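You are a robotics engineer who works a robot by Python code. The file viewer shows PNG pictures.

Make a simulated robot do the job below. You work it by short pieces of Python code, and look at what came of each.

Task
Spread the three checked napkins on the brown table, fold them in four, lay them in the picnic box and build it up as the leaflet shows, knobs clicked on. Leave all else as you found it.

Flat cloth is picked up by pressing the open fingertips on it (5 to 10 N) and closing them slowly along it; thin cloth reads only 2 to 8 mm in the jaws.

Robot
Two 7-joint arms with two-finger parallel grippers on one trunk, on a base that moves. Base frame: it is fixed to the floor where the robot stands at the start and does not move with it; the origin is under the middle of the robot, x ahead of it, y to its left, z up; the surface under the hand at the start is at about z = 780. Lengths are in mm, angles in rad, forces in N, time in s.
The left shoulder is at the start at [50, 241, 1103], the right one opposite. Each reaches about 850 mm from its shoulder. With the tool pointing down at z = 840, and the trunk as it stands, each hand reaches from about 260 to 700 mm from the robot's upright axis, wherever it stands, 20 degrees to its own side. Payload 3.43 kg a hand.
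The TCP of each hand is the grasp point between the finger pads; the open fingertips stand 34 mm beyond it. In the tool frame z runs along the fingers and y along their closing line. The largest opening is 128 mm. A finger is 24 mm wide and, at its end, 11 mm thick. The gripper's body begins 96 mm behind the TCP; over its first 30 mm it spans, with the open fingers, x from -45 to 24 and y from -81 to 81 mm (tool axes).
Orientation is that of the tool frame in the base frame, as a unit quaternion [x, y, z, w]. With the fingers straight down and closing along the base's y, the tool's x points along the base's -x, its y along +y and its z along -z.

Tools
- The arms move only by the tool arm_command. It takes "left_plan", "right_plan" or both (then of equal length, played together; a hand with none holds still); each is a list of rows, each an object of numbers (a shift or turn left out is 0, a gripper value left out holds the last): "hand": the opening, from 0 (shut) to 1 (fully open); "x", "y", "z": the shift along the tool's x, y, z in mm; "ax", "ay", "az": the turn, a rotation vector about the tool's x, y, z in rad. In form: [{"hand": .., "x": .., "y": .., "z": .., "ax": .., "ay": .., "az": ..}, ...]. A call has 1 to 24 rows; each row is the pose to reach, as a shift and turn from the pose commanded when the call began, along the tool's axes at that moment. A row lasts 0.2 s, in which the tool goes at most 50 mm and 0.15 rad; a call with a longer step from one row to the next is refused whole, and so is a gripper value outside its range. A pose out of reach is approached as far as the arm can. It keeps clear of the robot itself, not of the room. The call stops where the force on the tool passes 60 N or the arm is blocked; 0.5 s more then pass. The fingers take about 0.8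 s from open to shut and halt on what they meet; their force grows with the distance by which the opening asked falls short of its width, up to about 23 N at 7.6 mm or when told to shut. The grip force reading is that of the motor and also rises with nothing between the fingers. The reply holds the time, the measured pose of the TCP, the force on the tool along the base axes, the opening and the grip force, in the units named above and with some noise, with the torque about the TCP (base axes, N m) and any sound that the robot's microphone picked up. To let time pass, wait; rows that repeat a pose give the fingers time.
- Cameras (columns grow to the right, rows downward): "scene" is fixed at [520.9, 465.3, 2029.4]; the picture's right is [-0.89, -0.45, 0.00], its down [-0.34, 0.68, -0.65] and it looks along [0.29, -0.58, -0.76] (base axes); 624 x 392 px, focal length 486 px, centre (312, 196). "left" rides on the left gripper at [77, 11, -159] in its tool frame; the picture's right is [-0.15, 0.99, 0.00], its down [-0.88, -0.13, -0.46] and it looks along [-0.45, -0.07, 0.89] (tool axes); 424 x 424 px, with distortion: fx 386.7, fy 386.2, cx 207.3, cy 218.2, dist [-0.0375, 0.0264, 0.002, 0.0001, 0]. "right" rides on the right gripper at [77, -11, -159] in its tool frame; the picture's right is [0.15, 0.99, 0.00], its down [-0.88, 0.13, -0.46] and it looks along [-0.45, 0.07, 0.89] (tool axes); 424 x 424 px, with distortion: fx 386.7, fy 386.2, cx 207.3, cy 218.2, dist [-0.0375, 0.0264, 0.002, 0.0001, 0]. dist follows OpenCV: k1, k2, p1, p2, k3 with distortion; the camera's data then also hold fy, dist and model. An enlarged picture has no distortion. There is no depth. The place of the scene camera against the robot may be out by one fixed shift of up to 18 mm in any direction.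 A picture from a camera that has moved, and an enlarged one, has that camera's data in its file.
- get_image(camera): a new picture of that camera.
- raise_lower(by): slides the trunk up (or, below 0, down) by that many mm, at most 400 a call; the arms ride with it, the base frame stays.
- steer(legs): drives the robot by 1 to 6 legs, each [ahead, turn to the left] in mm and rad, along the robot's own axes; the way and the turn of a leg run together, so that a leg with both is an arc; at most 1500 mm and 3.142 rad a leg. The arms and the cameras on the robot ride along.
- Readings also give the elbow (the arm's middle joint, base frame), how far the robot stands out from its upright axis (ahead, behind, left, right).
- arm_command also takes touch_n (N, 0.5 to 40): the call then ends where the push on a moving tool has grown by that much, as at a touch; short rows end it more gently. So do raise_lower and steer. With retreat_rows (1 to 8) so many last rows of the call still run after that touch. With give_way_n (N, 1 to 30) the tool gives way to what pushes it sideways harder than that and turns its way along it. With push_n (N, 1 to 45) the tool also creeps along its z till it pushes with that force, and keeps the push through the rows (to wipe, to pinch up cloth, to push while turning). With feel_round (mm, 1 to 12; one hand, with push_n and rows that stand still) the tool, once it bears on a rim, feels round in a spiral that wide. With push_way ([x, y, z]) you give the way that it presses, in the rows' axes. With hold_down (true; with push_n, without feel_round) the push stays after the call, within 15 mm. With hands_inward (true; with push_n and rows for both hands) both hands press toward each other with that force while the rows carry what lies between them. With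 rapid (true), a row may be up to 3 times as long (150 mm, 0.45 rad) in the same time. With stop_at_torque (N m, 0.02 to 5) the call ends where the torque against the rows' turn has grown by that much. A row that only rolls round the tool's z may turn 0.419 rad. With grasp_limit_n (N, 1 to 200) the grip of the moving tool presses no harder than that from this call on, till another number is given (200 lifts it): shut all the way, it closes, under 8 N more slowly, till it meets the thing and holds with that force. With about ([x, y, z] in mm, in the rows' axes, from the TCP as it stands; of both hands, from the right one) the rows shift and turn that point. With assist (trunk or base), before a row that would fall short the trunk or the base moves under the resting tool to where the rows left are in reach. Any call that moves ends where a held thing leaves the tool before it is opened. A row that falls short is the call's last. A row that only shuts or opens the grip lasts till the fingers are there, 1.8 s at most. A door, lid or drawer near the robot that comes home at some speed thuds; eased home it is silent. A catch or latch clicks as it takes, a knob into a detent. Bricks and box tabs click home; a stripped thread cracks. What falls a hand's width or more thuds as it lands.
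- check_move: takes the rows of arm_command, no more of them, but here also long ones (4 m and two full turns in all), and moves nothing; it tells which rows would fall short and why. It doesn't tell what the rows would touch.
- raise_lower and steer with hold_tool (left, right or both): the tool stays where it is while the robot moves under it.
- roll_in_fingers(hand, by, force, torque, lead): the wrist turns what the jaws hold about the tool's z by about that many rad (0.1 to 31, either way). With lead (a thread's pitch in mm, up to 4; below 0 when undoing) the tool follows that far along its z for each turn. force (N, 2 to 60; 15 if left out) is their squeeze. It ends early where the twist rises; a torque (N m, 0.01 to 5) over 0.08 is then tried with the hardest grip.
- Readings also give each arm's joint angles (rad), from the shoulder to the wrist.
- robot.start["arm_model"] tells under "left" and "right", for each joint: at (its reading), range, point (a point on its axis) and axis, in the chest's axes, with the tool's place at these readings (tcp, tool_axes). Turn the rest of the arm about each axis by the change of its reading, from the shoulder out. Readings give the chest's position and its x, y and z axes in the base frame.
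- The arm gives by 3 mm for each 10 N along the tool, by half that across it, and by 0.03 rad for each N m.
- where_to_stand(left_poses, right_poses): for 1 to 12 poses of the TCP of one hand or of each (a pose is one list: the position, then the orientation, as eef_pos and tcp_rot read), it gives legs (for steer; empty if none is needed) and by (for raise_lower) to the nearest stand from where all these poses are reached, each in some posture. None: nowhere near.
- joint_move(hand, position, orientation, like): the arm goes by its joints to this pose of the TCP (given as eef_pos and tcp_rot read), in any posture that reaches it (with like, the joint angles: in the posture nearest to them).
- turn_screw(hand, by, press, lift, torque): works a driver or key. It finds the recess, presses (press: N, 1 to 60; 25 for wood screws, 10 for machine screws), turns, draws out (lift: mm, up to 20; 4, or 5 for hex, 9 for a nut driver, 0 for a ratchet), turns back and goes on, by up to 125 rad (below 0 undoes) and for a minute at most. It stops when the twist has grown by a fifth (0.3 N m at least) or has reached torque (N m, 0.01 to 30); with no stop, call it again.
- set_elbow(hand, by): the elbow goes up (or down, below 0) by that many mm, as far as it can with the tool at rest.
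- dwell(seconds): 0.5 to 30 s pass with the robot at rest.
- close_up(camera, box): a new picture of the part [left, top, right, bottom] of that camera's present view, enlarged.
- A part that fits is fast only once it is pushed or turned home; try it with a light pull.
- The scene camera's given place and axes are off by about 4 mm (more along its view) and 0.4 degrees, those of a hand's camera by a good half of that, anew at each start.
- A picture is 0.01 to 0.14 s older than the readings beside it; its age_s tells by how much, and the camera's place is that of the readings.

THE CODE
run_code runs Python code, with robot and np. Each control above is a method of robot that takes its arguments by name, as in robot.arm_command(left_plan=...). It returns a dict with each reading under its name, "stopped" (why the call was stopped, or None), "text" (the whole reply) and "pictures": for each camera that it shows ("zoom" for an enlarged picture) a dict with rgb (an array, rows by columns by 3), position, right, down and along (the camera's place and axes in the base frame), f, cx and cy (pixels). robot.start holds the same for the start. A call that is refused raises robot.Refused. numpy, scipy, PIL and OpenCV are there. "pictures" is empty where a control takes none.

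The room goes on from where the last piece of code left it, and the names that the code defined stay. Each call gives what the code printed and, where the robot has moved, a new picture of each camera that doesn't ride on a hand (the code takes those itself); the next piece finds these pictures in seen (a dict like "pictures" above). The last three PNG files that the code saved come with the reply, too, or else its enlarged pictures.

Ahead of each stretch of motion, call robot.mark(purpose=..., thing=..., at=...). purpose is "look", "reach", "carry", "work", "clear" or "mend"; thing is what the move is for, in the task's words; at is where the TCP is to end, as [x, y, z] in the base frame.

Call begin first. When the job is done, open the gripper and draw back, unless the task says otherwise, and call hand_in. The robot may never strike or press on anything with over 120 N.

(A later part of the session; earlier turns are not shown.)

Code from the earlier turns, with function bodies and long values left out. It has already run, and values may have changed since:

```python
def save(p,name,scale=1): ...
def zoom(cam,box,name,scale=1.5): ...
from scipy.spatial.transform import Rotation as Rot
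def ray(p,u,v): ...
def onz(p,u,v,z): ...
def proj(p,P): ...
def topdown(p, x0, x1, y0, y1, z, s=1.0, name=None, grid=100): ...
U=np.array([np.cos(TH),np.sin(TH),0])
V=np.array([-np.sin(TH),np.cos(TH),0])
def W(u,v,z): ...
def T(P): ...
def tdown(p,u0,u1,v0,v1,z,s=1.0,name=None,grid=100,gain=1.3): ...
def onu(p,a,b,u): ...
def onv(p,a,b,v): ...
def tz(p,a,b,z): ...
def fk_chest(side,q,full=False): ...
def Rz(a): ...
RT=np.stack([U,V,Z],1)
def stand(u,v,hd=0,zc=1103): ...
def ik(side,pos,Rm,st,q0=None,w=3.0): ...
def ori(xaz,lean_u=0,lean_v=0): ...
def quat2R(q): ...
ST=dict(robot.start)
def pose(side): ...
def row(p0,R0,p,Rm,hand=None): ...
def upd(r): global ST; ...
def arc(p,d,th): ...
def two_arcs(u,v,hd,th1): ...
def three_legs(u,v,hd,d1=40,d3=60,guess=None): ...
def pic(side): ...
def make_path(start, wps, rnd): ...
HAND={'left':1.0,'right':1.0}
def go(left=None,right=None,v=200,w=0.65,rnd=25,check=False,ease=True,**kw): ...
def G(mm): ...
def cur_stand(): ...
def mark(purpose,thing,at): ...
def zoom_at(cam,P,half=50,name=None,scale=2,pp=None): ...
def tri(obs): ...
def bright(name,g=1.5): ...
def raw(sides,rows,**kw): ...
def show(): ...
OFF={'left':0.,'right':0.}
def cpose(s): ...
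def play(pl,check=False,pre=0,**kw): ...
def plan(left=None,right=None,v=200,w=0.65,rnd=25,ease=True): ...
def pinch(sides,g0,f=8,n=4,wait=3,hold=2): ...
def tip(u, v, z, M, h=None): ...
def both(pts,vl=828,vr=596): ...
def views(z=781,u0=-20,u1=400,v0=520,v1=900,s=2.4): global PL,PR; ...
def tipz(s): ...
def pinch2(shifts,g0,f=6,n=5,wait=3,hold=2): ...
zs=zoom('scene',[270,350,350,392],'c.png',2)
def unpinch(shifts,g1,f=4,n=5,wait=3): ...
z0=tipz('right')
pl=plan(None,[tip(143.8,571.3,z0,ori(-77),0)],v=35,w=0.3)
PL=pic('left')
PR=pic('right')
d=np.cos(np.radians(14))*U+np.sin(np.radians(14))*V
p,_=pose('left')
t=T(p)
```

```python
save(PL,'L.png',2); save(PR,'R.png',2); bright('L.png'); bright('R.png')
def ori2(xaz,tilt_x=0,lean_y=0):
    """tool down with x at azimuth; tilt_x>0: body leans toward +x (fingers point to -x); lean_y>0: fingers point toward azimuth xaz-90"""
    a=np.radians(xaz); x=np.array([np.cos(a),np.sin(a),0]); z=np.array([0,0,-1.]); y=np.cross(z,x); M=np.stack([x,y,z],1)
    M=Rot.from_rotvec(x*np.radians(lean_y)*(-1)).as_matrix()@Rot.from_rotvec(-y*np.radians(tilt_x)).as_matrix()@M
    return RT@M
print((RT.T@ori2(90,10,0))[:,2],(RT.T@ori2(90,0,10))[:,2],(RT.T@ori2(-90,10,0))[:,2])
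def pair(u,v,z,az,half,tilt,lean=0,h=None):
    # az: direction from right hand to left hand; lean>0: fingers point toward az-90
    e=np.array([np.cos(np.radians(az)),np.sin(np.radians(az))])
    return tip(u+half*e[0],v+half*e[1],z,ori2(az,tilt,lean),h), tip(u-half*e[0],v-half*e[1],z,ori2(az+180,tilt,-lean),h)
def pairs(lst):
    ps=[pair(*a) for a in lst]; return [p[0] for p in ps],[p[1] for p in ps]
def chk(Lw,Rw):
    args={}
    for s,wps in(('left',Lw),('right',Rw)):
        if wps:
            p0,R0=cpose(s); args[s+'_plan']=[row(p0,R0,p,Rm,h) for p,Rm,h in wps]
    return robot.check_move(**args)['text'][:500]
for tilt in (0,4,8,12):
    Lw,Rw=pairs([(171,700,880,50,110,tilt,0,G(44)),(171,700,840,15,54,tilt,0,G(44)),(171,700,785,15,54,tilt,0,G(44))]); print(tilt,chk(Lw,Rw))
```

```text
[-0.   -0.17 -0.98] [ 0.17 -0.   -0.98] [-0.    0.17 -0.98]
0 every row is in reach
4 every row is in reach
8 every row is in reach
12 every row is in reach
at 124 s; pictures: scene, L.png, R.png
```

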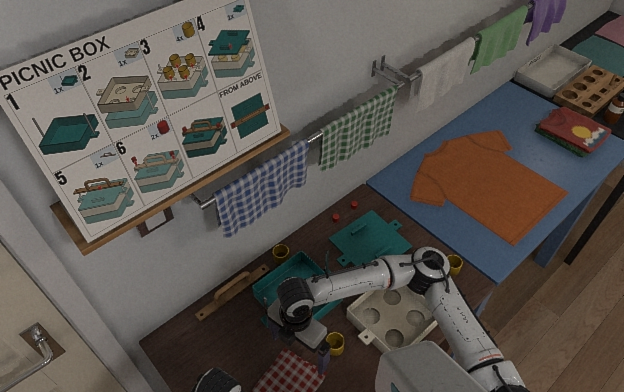

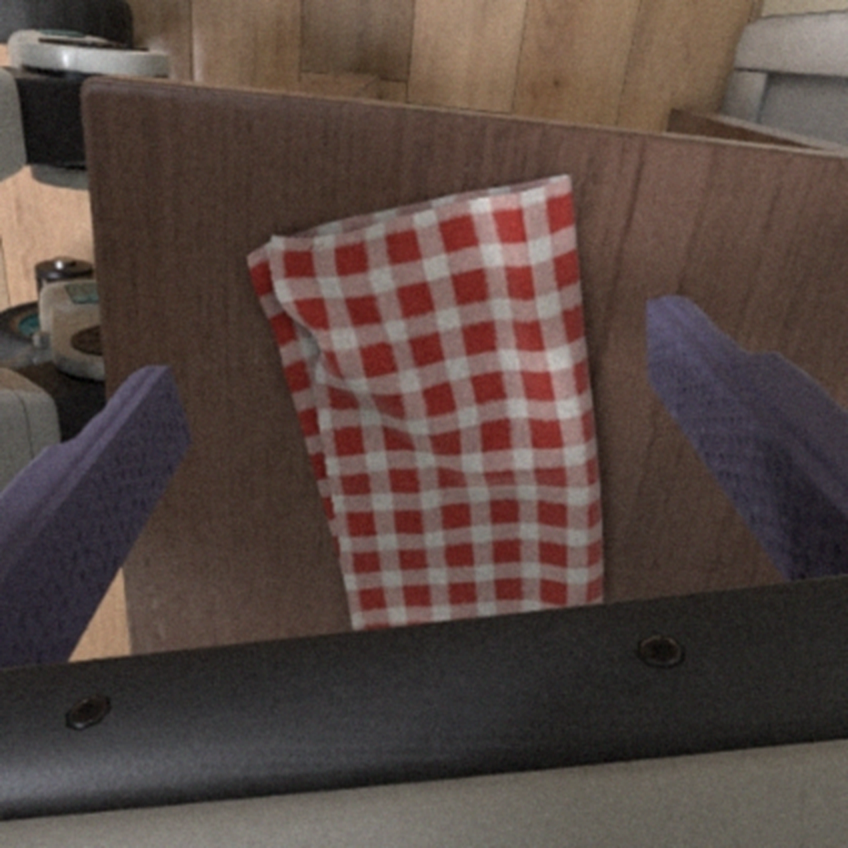

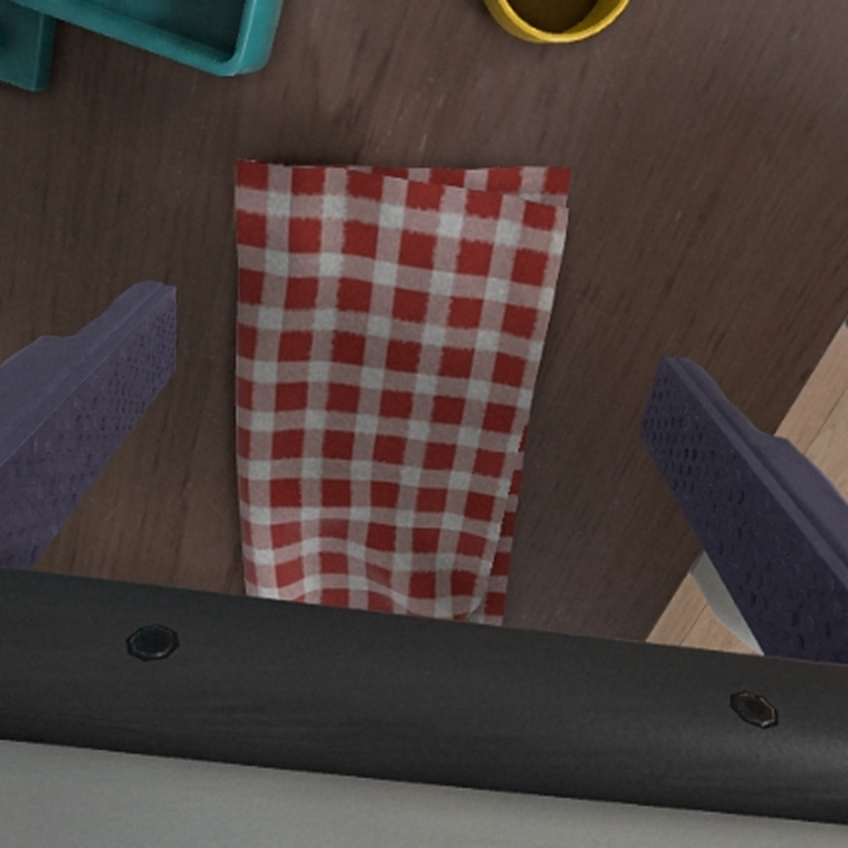

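```python
for half,tilt in ((20,0),(40,0),(46,0),(50,0)):
    Lw,Rw=pairs([(171,700,880,50,110,tilt,0,G(44)),(171,700,840,15,half,tilt,0,G(44)),(171,700,785,15,half,tilt,0,G(44))]); print(half,tilt,chk(Lw,Rw))
for a,b in ((133,25),(169,62),(160,185),(90,265)):
    print([tz(PL,a/2,b/2,z).round() for z in (60,100,200,300,400)])
print(ST['stands out'])
```

```text
20 0 left hand would fall short: row 2 (row 2: the arm would meet the other arm; short by 12.0 mm and 0.07 rad; another posture of the arm reaches the last pose; with assist the robot looks for a place from which the rows are in reach)
right hand would fall short: row 2 (row 2: the arm would meet the other arm; short by 12.0 mm and 0.07 rad; another posture of the arm reaches the last pose; with assist the robot looks for a place from which the rows are in reach)
40 0 every row is in reach
46 0 every row is in reach
50 0 every row is in reach
[array([-212.,  881.,   60.]), array([-198.,  882.,  100.]), array([-165.,  883.,  200.]), array([-132.,  884.,  300.]), array([-99., 885., 400.])]
[array([-170.,  844.,   60.]), array([-159.,  846.,  100.]), array([-129.,  851.,  200.]), array([-100.,  855.,  300.]), array([-71., 860., 400.])]
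[array([-189.,  696.,   60.]), array([-177.,  703.,  100.]), array([-145.,  722.,  200.]), array([-114.,  741.,  300.]), array([-83., 760., 400.])]
[array([-291.,  580.,   60.]), array([-275.,  592.,  100.]), array([-234.,  622.,  200.]), array([-193.,  652.,  300.]), array([-152.,  682.,  400.])]
[540.0, 280.0, 470.0, 420.0]
at 124 s; pictures: scene
```

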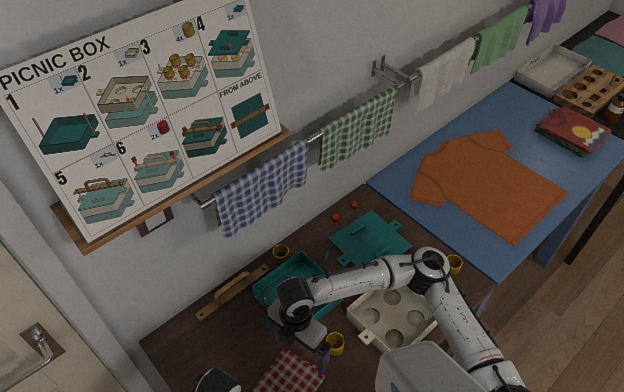

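```python
for nm,(a,b) in dict(top=((465,235),(620,385)),bot=((470,330),(622,490))).items():
    for z in range(1020,1160,20):
        A=tz(zs,a[0]/2,a[1]/2,z); B=tz(zs,b[0]/2,b[1]/2,z); print(nm,z-945,(A-[109.5,603.2,0])[:2].round(),(B-[109.5,603.2,0])[:2].round())
```

```text
top 75 [36. 28.] [ 6. 26.]
top 95 [29. 33.] [ 0. 31.]
top 115 [23. 38.] [-6. 37.]
top 135 [16. 43.] [-11.  42.]
top 155 [10. 49.] [-17.  47.]
top 175 [ 4. 54.] [-23.  52.]
top 195 [-3. 59.] [-29.  57.]
bot 75 [25. 36.] [-5. 36.]
bot 95 [19. 41.] [-10.  41.]
bot 115 [13. 46.] [-16.  46.]
bot 135 [ 7. 51.] [-22.  50.]
bot 155 [ 0. 56.] [-27.  55.]
bot 175 [-6. 61.] [-33.  60.]
bot 195 [-12.  66.] [-39.  65.]
at 124 s; pictures: none, as the robot has not moved
```

```python
def wp_both(lst,**kw):
    Lw,Rw=pairs(lst); return go(Lw,Rw,**kw)
g0=44
mark('reach','red checked napkin',W(223,714,818))
wp_both([(168,704,895,75,108,2,0,G(100)),(170,701,880,45,95,4,0,G(70)),(171,700,850,15,70,6,0,G(g0)),(171,700,815,15,54,6,0,G(g0)),(171,700,788,15,54,6,0,G(g0))],v=[150,150,150,100,70],rnd=10); show()
PL=pic('left'); PR=pic('right'); save(PL,'L.png',2); save(PR,'R.png',2); bright('L.png'); bright('R.png')
```

```text
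left T [227.7 715.5 820.7] x [ 0.96  0.26 -0.1 ] z [-0.1  -0.02 -0.99] gap 44.2 grip 0.0 F [ 0.5 -1.3 -0.6] q [ 1.4   0.22 -1.46  1.29  1.48 -1.62 -1.81]
right T [115.9 685.3 821.2] x [-0.96 -0.26 -0.11] z [ 0.11  0.03 -0.99] gap 44.9 grip 0.1 F [-0.8  0.3 -0.9] q [ 1.44  0.28 -1.59  1.89  1.32 -1.54  1.36]
robot [-265.  687.] hd -0.2 chest z 1103.7 t 128.1 stopped None
at 128 s; pictures: scene, L.png, R.png
```

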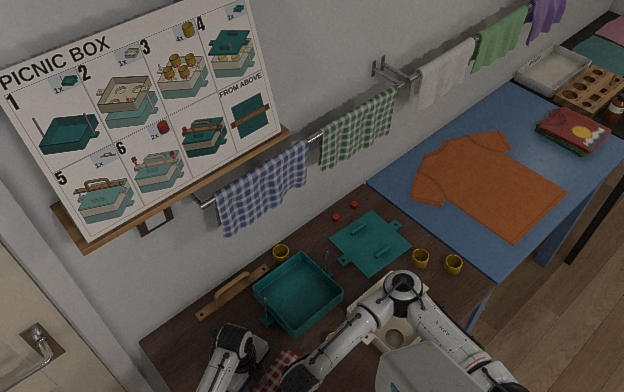

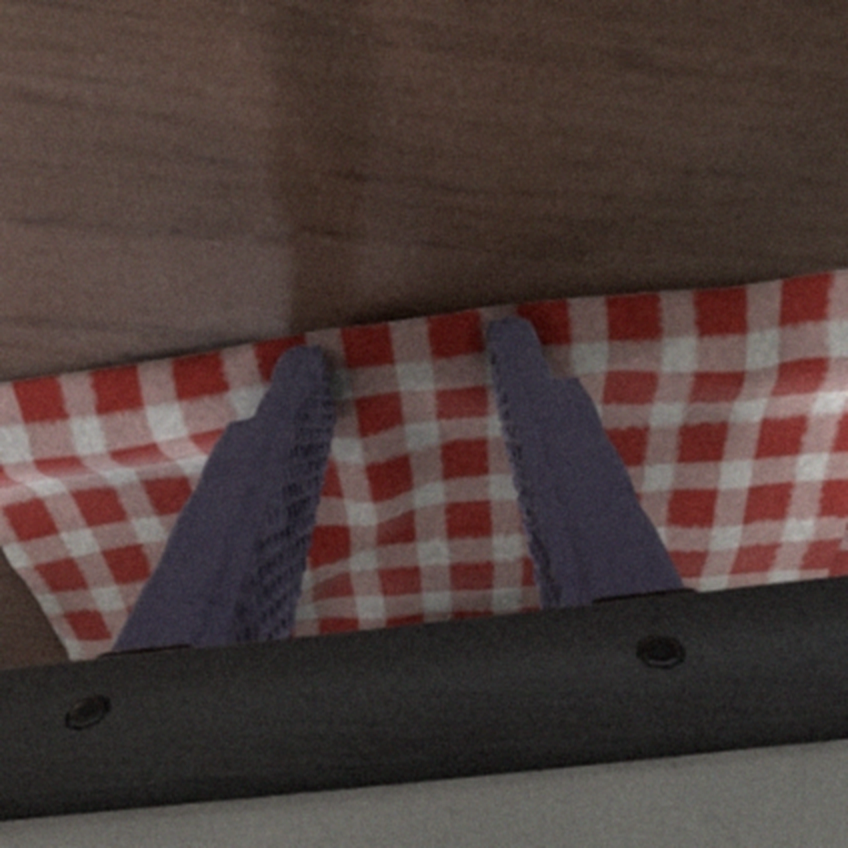

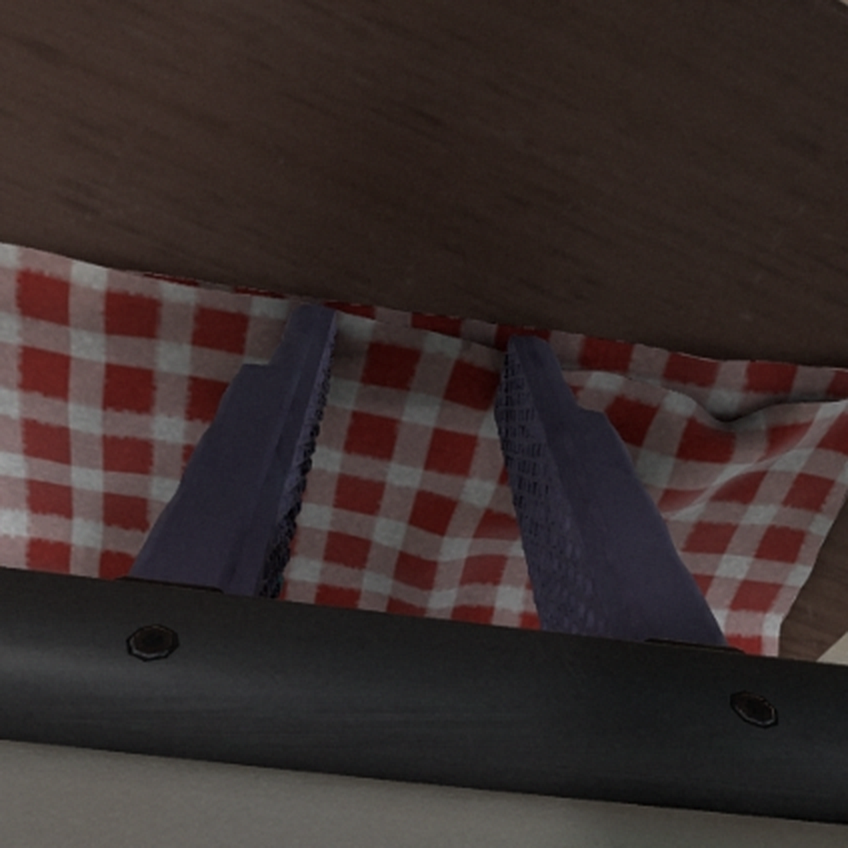

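```python
def pinch3(pre,shifts,g0,f=6,n=3,wait=3,hold=3):
    # pre: shift made in the first row before pressing; shifts: during closing
    args={}
    for s in shifts:
        p0,R0=pose(s); d0=R0.T@np.asarray(pre.get(s,np.zeros(3)),float); dl=R0.T@np.asarray(shifts[s],float)
        mk=lambda d,**k: dict(x=float(d[0]),y=float(d[1]),z=float(d[2]),**k)
        rows=[mk(d0) for i in range(wait)]
        for i in range(n):
            k=(i+1)/n; rows.append(mk(d0+dl*k,hand=0.0 if i==n-1 else G(g0)*(1-k)))
        rows+=[dict(rows[-1]) for i in range(hold)]
        args[s+'_plan']=rows
    r=upd(robot.arm_command(**args,push_n=f))
    for s in shifts: HAND[s]=0.; OFF[s]=0.4*f
    if r['stopped']: print('STOPPED',r['stopped'])
    return r
e=np.cos(np.radians(15))*U+np.sin(np.radians(15))*V
mark('work','red checked napkin',W(227,715,817))
r=pinch3({'right':6*e,'left':-1*e},{'left':np.zeros(3),'right':np.zeros(3)},44,f=6,wait=4,hold=2); show()
PL=pic('left'); PR=pic('right'); save(PL,'L.png',2); save(PR,'R.png',2); bright('L.png'); bright('R.png')
```

```text
left T [225.8 714.5 816.7] x [ 0.96  0.26 -0.1 ] z [-0.09 -0.02 -1.  ] gap 3.0 grip 23.1 F [-0.3 -0.3  6.7] q [ 1.39  0.22 -1.46  1.3   1.47 -1.61 -1.8 ]
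right T [123.1 687.6 817. ] x [-0.96 -0.26 -0.11] z [ 0.1   0.02 -0.99] gap 4.2 grip 3.6 F [-0.1  0.2  3.8] q [ 1.43  0.26 -1.59  1.86  1.32 -1.53  1.33]
robot [-265.  687.] hd -0.2 chest z 1103.8 t 136.4 stopped None
at 136 s; pictures: scene, L.png, R.png
```

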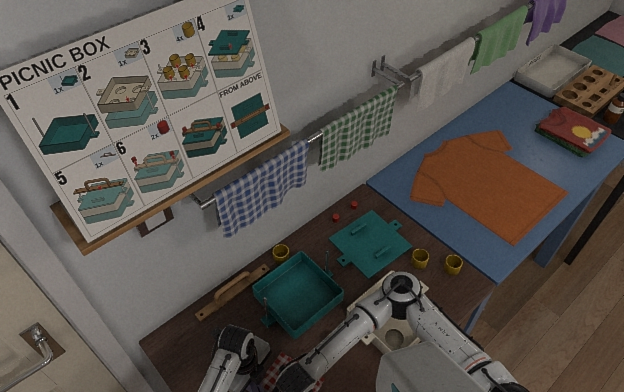

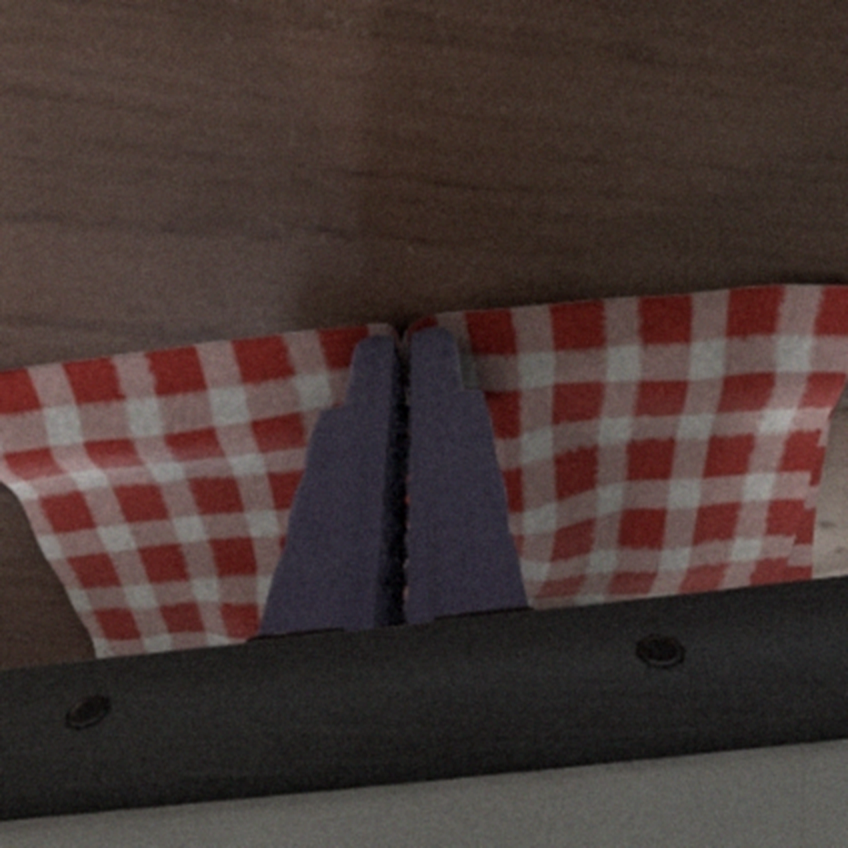

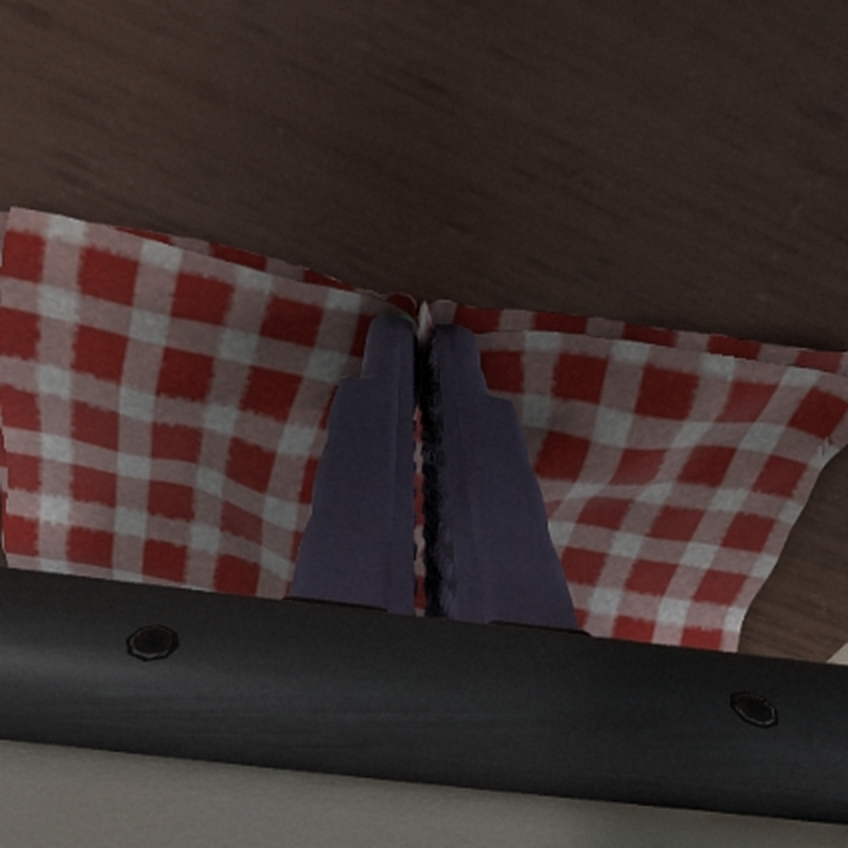

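```python
r=raw(['right'],[{'hand':0.0}],grasp_limit_n=22); show()
```

```text
left T [225.8 714.5 816.7] x [ 0.96  0.26 -0.1 ] z [-0.09 -0.02 -1.  ] gap 3.0 grip 23.2 F [-0.1 -0.5  5.7] q [ 1.39  0.22 -1.46  1.3   1.47 -1.61 -1.8 ]
right T [123.2 687.6 817. ] x [-0.96 -0.26 -0.11] z [ 0.1   0.02 -0.99] gap 4.2 grip 3.9 F [-0.4  0.   4.4] q [ 1.43  0.27 -1.59  1.86  1.32 -1.53  1.33]
robot [-265.  687.] hd -0.2 chest z 1103.8 t 136.7 stopped None
at 137 s; pictures: scene
```

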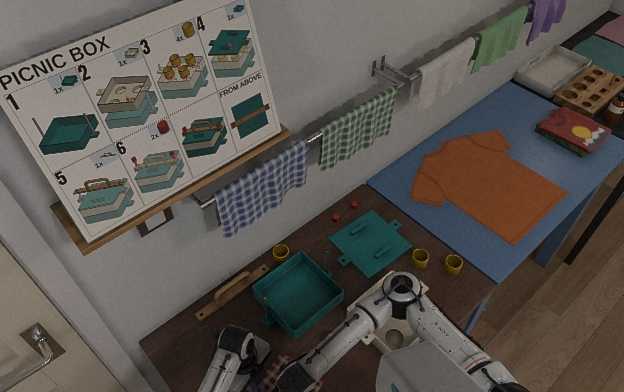

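```python
r=raw(['right'],[{'hand':G(8.5)},{'hand':0.0},{'hand':0.0}],grasp_limit_n=200); show()
PR=pic('right'); save(PR,'R.png',2); bright('R.png')
```

```text
left T [225.8 714.5 816.7] x [ 0.96  0.26 -0.1 ] z [-0.09 -0.02 -1.  ] gap 3.0 grip 22.9 F [-0.3 -0.3  5.8] q [ 1.39  0.22 -1.46  1.3   1.47 -1.61 -1.8 ]
right T [123.2 687.7 817.2] x [-0.96 -0.26 -0.11] z [ 0.11  0.02 -0.99] gap 2.4 grip 23.1 F [-0.3 -0.3  1.4] q [ 1.43  0.26 -1.6   1.86  1.32 -1.53  1.33]
robot [-265.  687.] hd -0.2 chest z 1103.8 t 139.0 stopped None
at 139 s; pictures: scene, R.png
```

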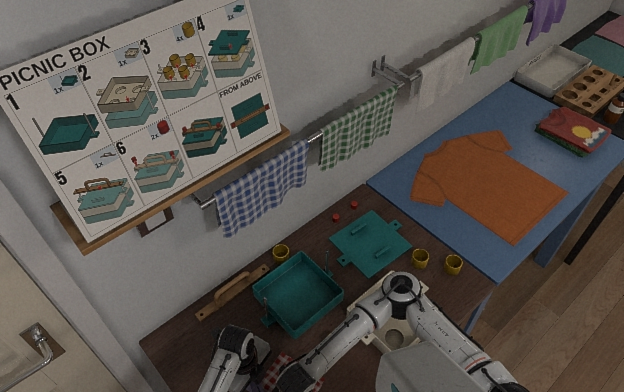

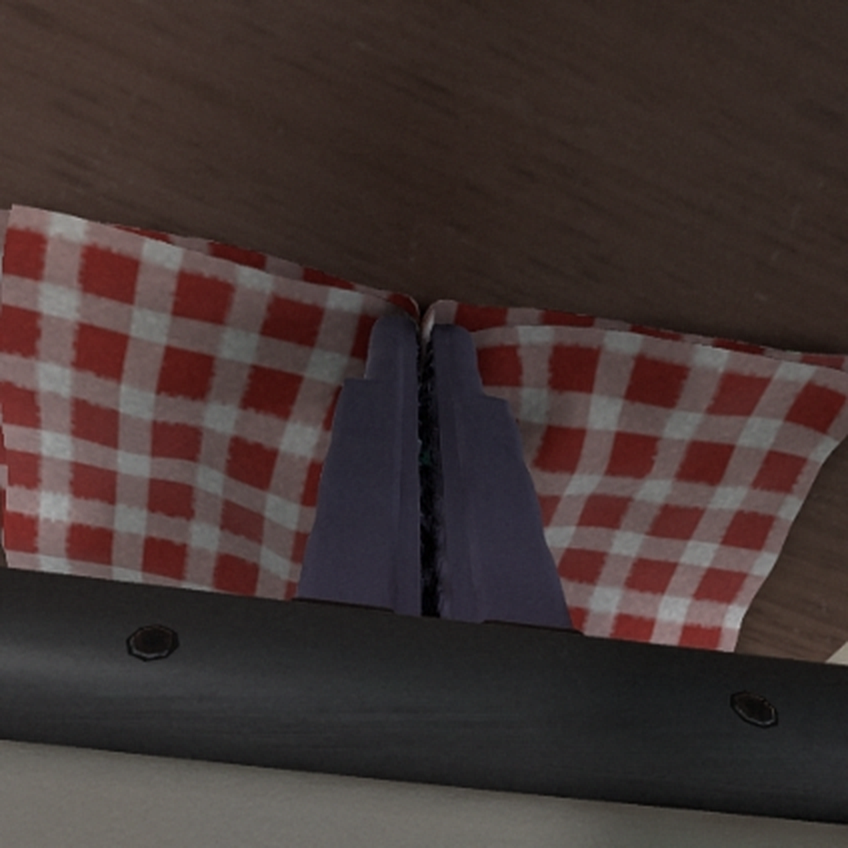

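```python
def cur_pair():
    a=T(pose('left')[0]+34*pose('left')[1][:,2]); b=T(pose('right')[0]+34*pose('right')[1][:,2])
    d=a-b; return (a+b)/2,np.degrees(np.arctan2(d[1],d[0])),np.hypot(d[0],d[1])/2
c,az,half=cur_pair(); print(c,az,half)
OFF['right']=0.8
mark('work','red checked napkin',W(250,752,960))
wp_both([(c[0],c[1],800,15,half,6,0,0),(c[0],c[1],915,15,half,6,0,0),(190,700,930,35,half,6,0,0),(260,700,925,90,half,6,10,0)],v=[50,130,130,130],rnd=10); show()
PL=pic('left'); PR=pic('right')
z=zoom('right',[145,55,285,195],'a.png',2.2); bright('a.png',1.6)
z=zoom('left',[130,55,270,195],'b.png',2.2); bright('b.png')
zs=zoom('scene',[200,300,340,392],'c.png',2); bright('c.png')
```

```text
[174.71 701.06 783.13] 14.79729344692702 49.5007816048513
left T [254.9 753.5 956.9] x [ 0.02  0.99 -0.11] z [ 0.16 -0.11 -0.98] gap 2.9 grip 23.6 F [-1.  -2.1 -1.8] q [ 1.65  0.43 -1.41  1.55  1.54 -1.6  -0.45]
right T [254.  645.9 954.7] x [ 0.01 -0.99 -0.11] z [ 0.17  0.11 -0.98] gap 2.4 grip 22.7 F [-0.6  1.  -0.1] q [ 1.62  0.35 -1.38  1.51  1.5  -1.61 -0.42]
robot [-265.  687.] hd -0.2 chest z 1103.8 t 143.3 stopped None
at 144 s; pictures: scene, a.png, b.png, c.png
```

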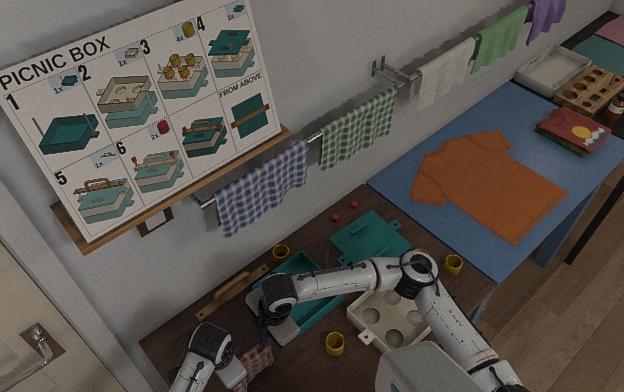

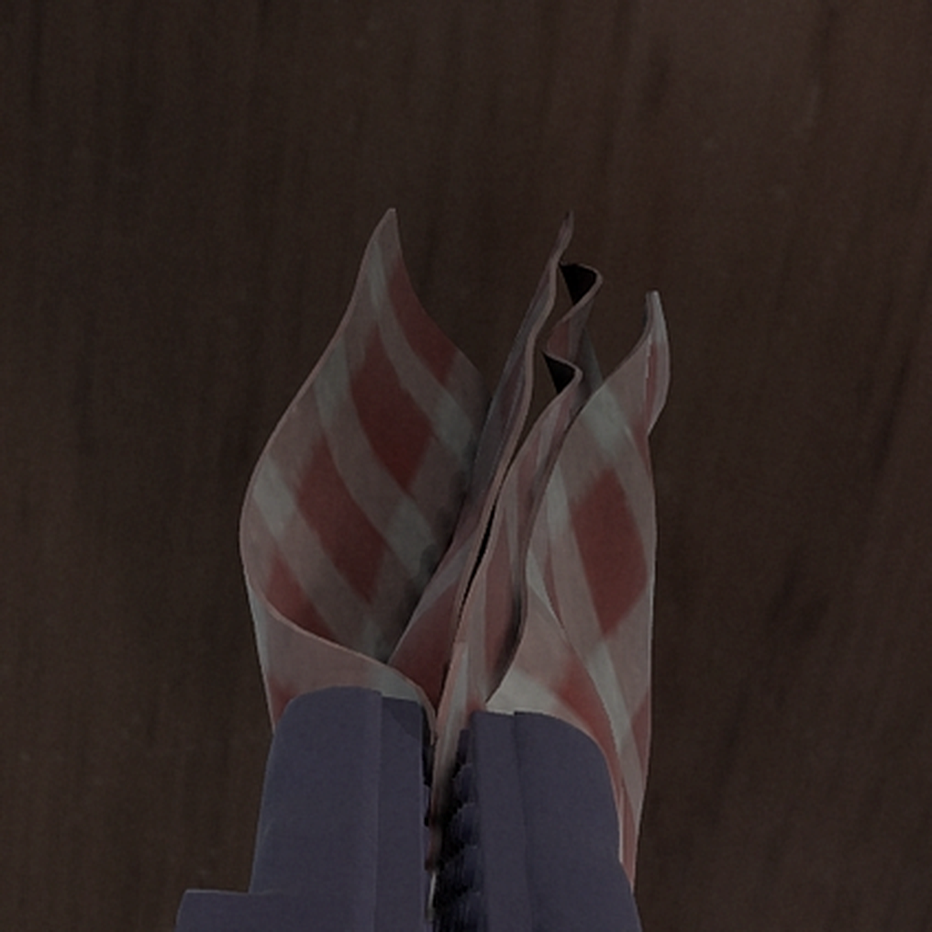

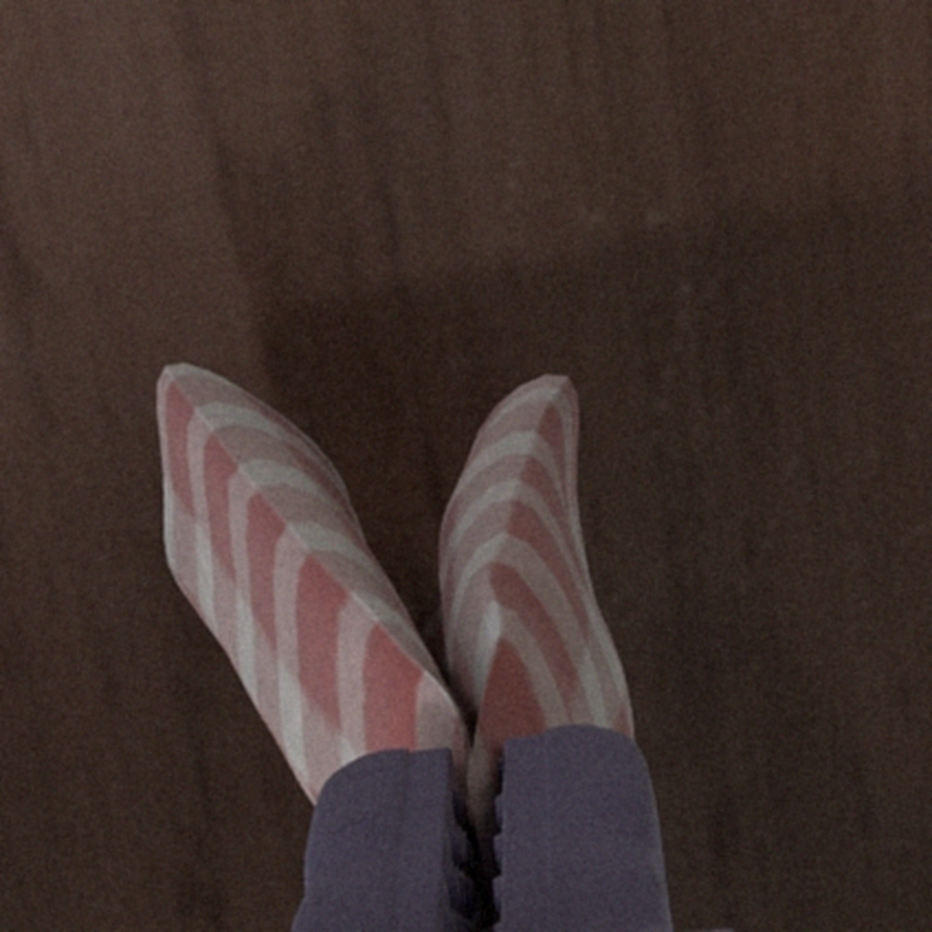

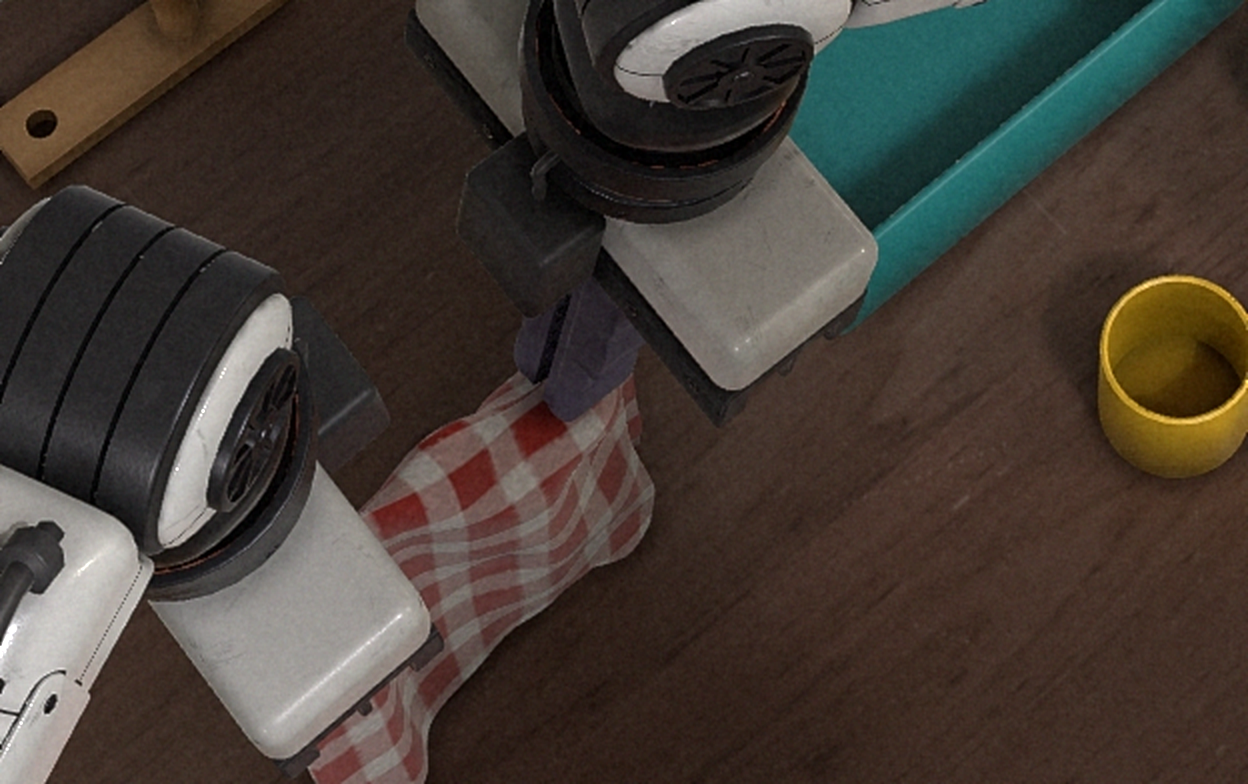

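```python
c,az,half=cur_pair(); print(c,az,half)
mark('work','red checked napkin',W(125,752,822))
lst=[(310,700,915,90,half+1,6,15,0),(225,700,866,90,half+1,6,25,0),(155,700,805,90,half+1,6,30,0),(140,700,794,90,half+1,6,30,0)]
print(chk(*pairs(lst)))
wp_both(lst,v=[110,120,120,70],rnd=10); show()
PL=pic('left'); PR=pic('right'); save(PL,'L.png',2); save(PR,'R.png',2); bright('L.png'); bright('R.png')
zs=zoom('scene',[200,300,340,392],'c.png',2); bright('c.png')
```

```text
[260.03 699.71 922.46] 89.61045618371641 50.14929394815844
every row is in reach
left T [123.7 754.6 822.5] x [ 0.05  0.99 -0.1 ] z [ 0.51 -0.11 -0.86] gap 2.8 grip 23.1 F [-2.  -4.7  2. ] q [ 1.38  0.56 -1.72  2.34  0.74 -1.53  0.24]
right T [122.8 645.  823.6] x [ 0.05 -0.99 -0.1 ] z [ 0.5   0.11 -0.86] gap 2.4 grip 22.7 F [-0.5  1.8 -1.5] q [ 1.37  0.46 -1.69  2.28  0.76 -1.56  0.24]
robot [-265.  687.] hd -0.2 chest z 1104.3 t 146.9 stopped None
at 147 s; pictures: scene, L.png, R.png, c.png
```

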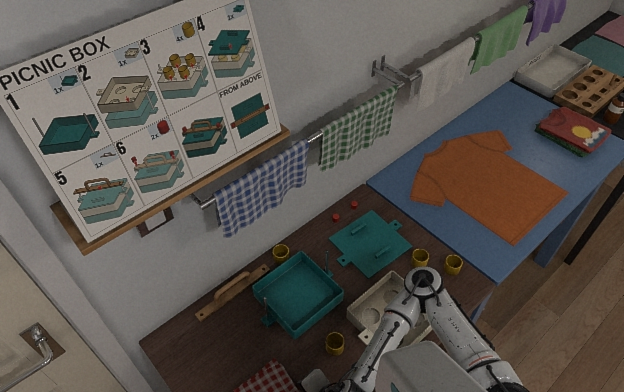

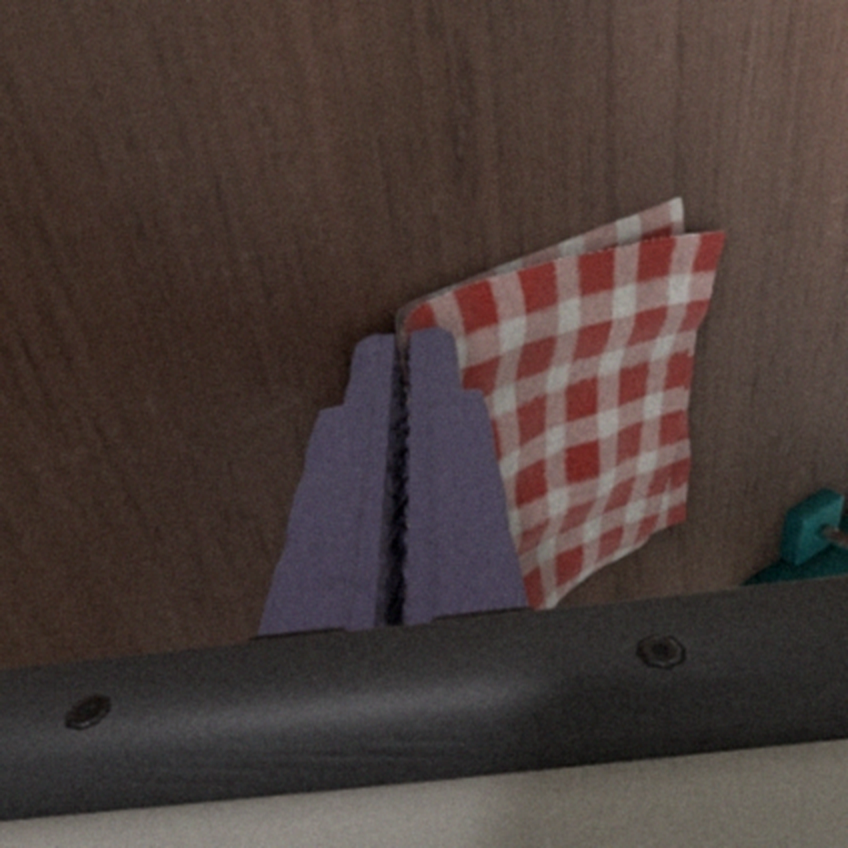

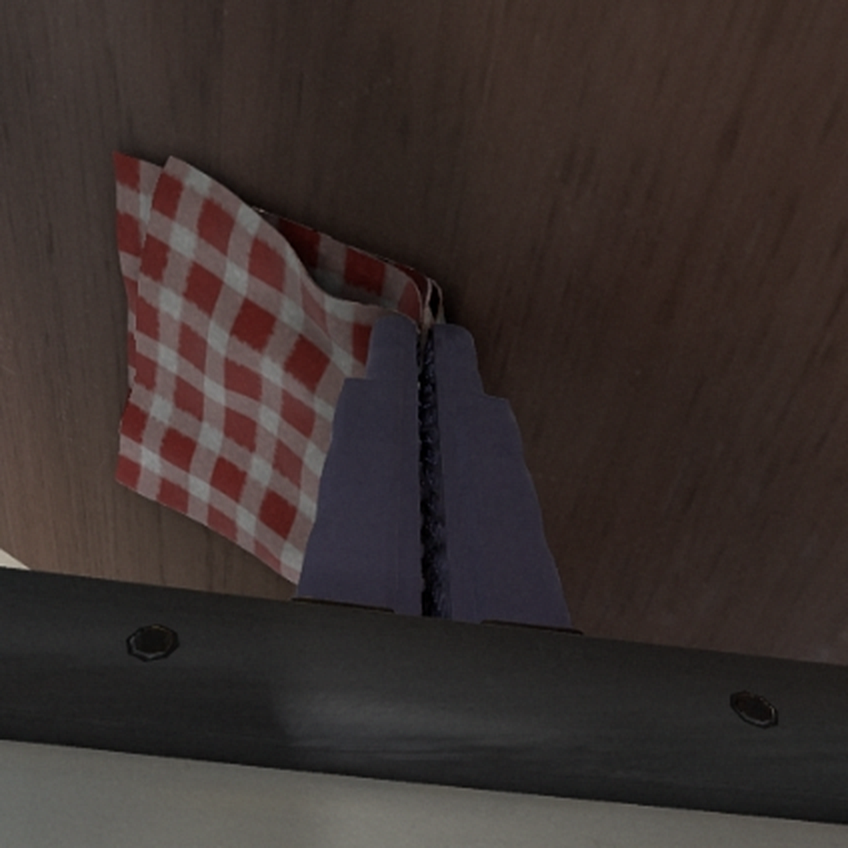

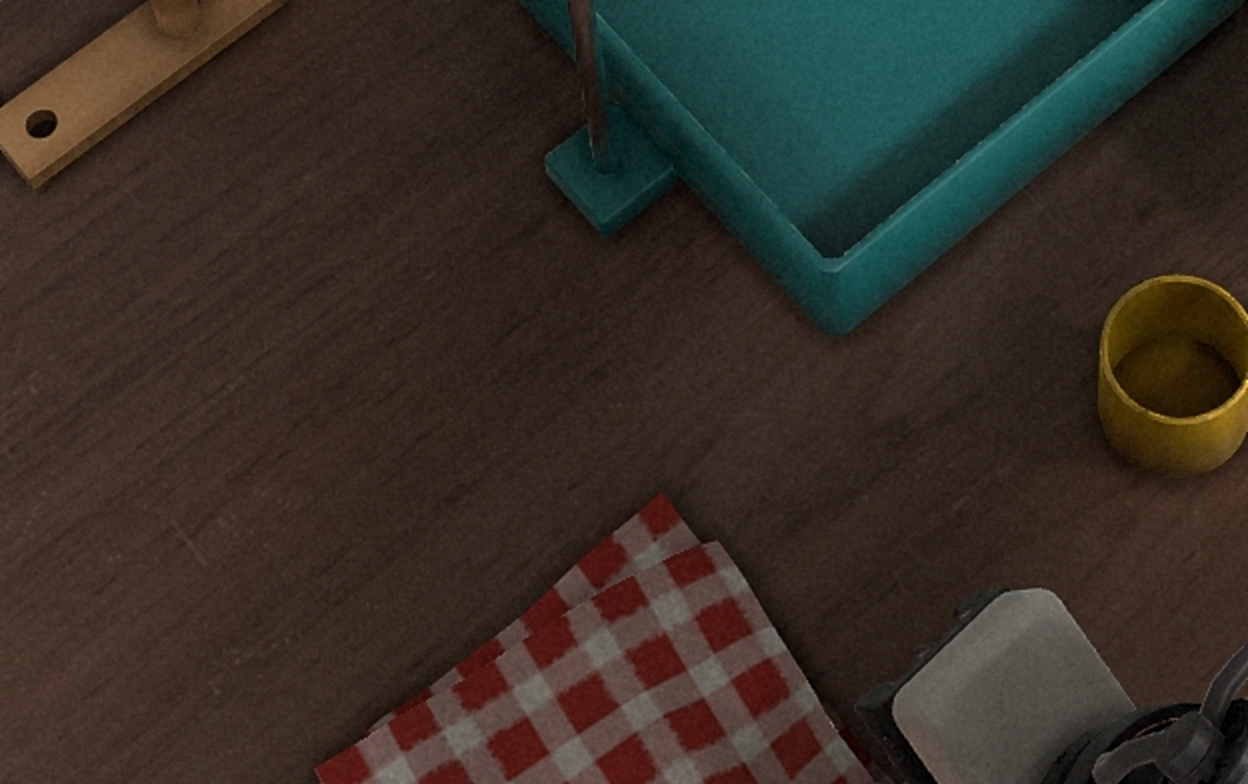

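```python
mark('clear','red checked napkin',W(175,775,925))
wp_both([(137,700,797,90,51,6,30,G(20)),(118,700,812,90,52,6,28,G(32)),(112,700,845,90,56,6,18,G(60)),(175,700,890,90,66,6,0,1)],v=[10,50,100,130],rnd=8); show()
views(u0=60,u1=320,v0=580,v1=820,s=3.5,z=785)
```

```text
left T [175.6 769.1 924. ] x [ 0.    0.99 -0.1 ] z [-0.01 -0.1  -0.99] gap 127.7 grip 0.1 F [ 0.8 -1.4 -1.4] q [ 1.57  0.53 -1.39  1.77  1.64 -1.65 -0.32]
right T [174.5 630.4 924.2] x [ 0.   -0.99 -0.1 ] z [ 0.    0.1  -0.99] gap 128.0 grip 0.0 F [-0.6 -1.1 -0.7] q [ 1.53  0.44 -1.35  1.73  1.6  -1.68 -0.28]
robot [-265.  687.] hd -0.2 chest z 1104.0 t 149.9 stopped None
at 150 s; pictures: scene, a.png, b.png
```

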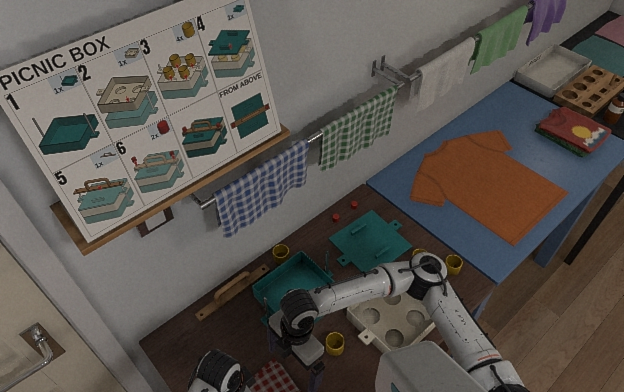

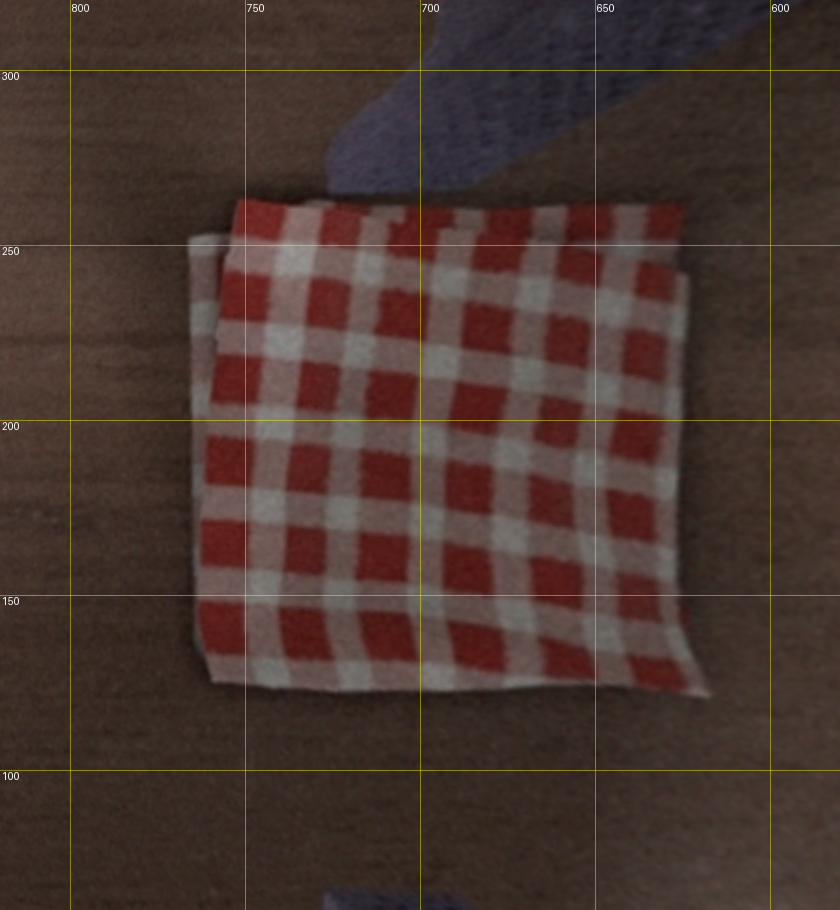

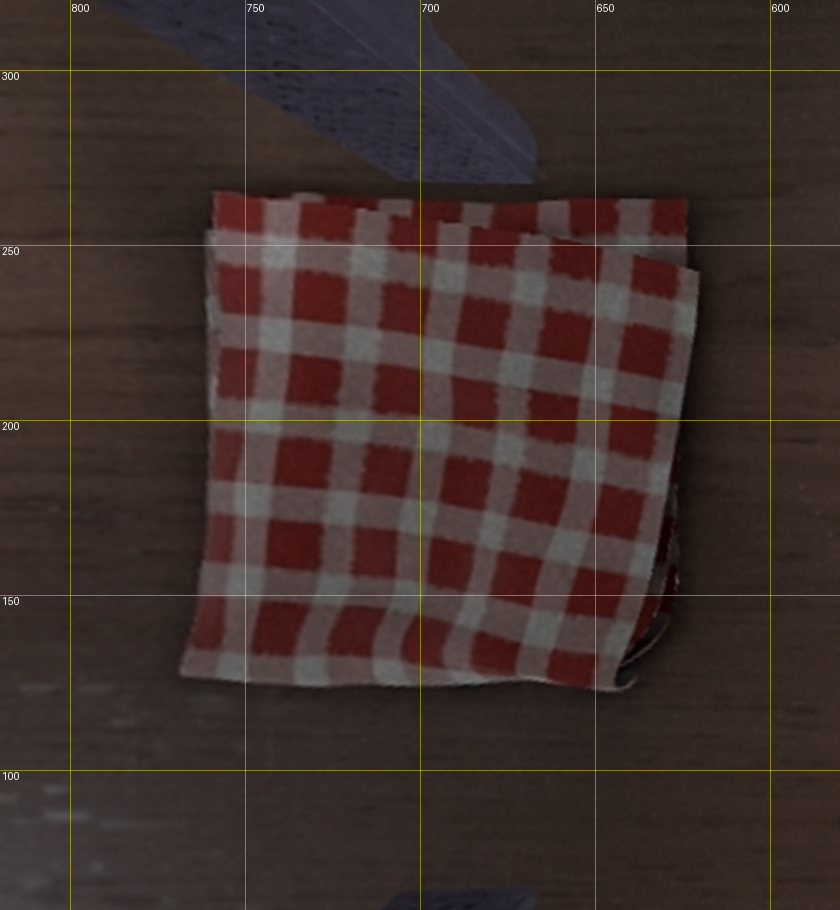

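```python
zl=zoom_at('left',W(160,700,790),110,'a.png',2.4,pp=PL); zr=zoom_at('right',W(160,700,790),110,'b.png',2.4,pp=PR); bright('a.png'); bright('b.png',1.8)
def from_td(p,x,y,u1,v1,s,z): return (p,*proj(p,W(u1-y/s,v1-x/s,z)))
for nm,a,b in [('spine L',(212,681),(180,675)),('spine R',(711,696),(620,689)),('white mid',(435,675),(390,668)),('white L',(268,668),(232,665)),('w 145',(428,600),(412,597)),('w 170',(428,520),(420,518)),('w 195',(428,437),(432,437)),('w 240',(452,282),(452,274))]:
    print(nm,tri([from_td(PL,*a,320,820,3.5,785),from_td(PR,*b,320,820,3.5,785)]))
```

```text
spine L (array([127.95, 762.33, 793.02]), [0.8, 0.8])
spine R (array([126.92, 635.14, 806.49]), [0.8, 0.8])
white mid (array([130.37, 702.16, 796.08]), [0.9, 0.9])
white L (array([131.32, 747.12, 793.93]), [0.4, 0.4])
w 145 (array([149.52, 700.04, 789.04]), [0.4, 0.4])
w 170 (array([171.81, 698.88, 787.04]), [0.3, 0.3])
w 195 (array([195.17, 697.14, 783.98]), [0.0, 0.0])
w 240 (array([240.56, 690.75, 785.04]), [1.1, 1.1])
at 150 s; pictures: a.png, b.png
```

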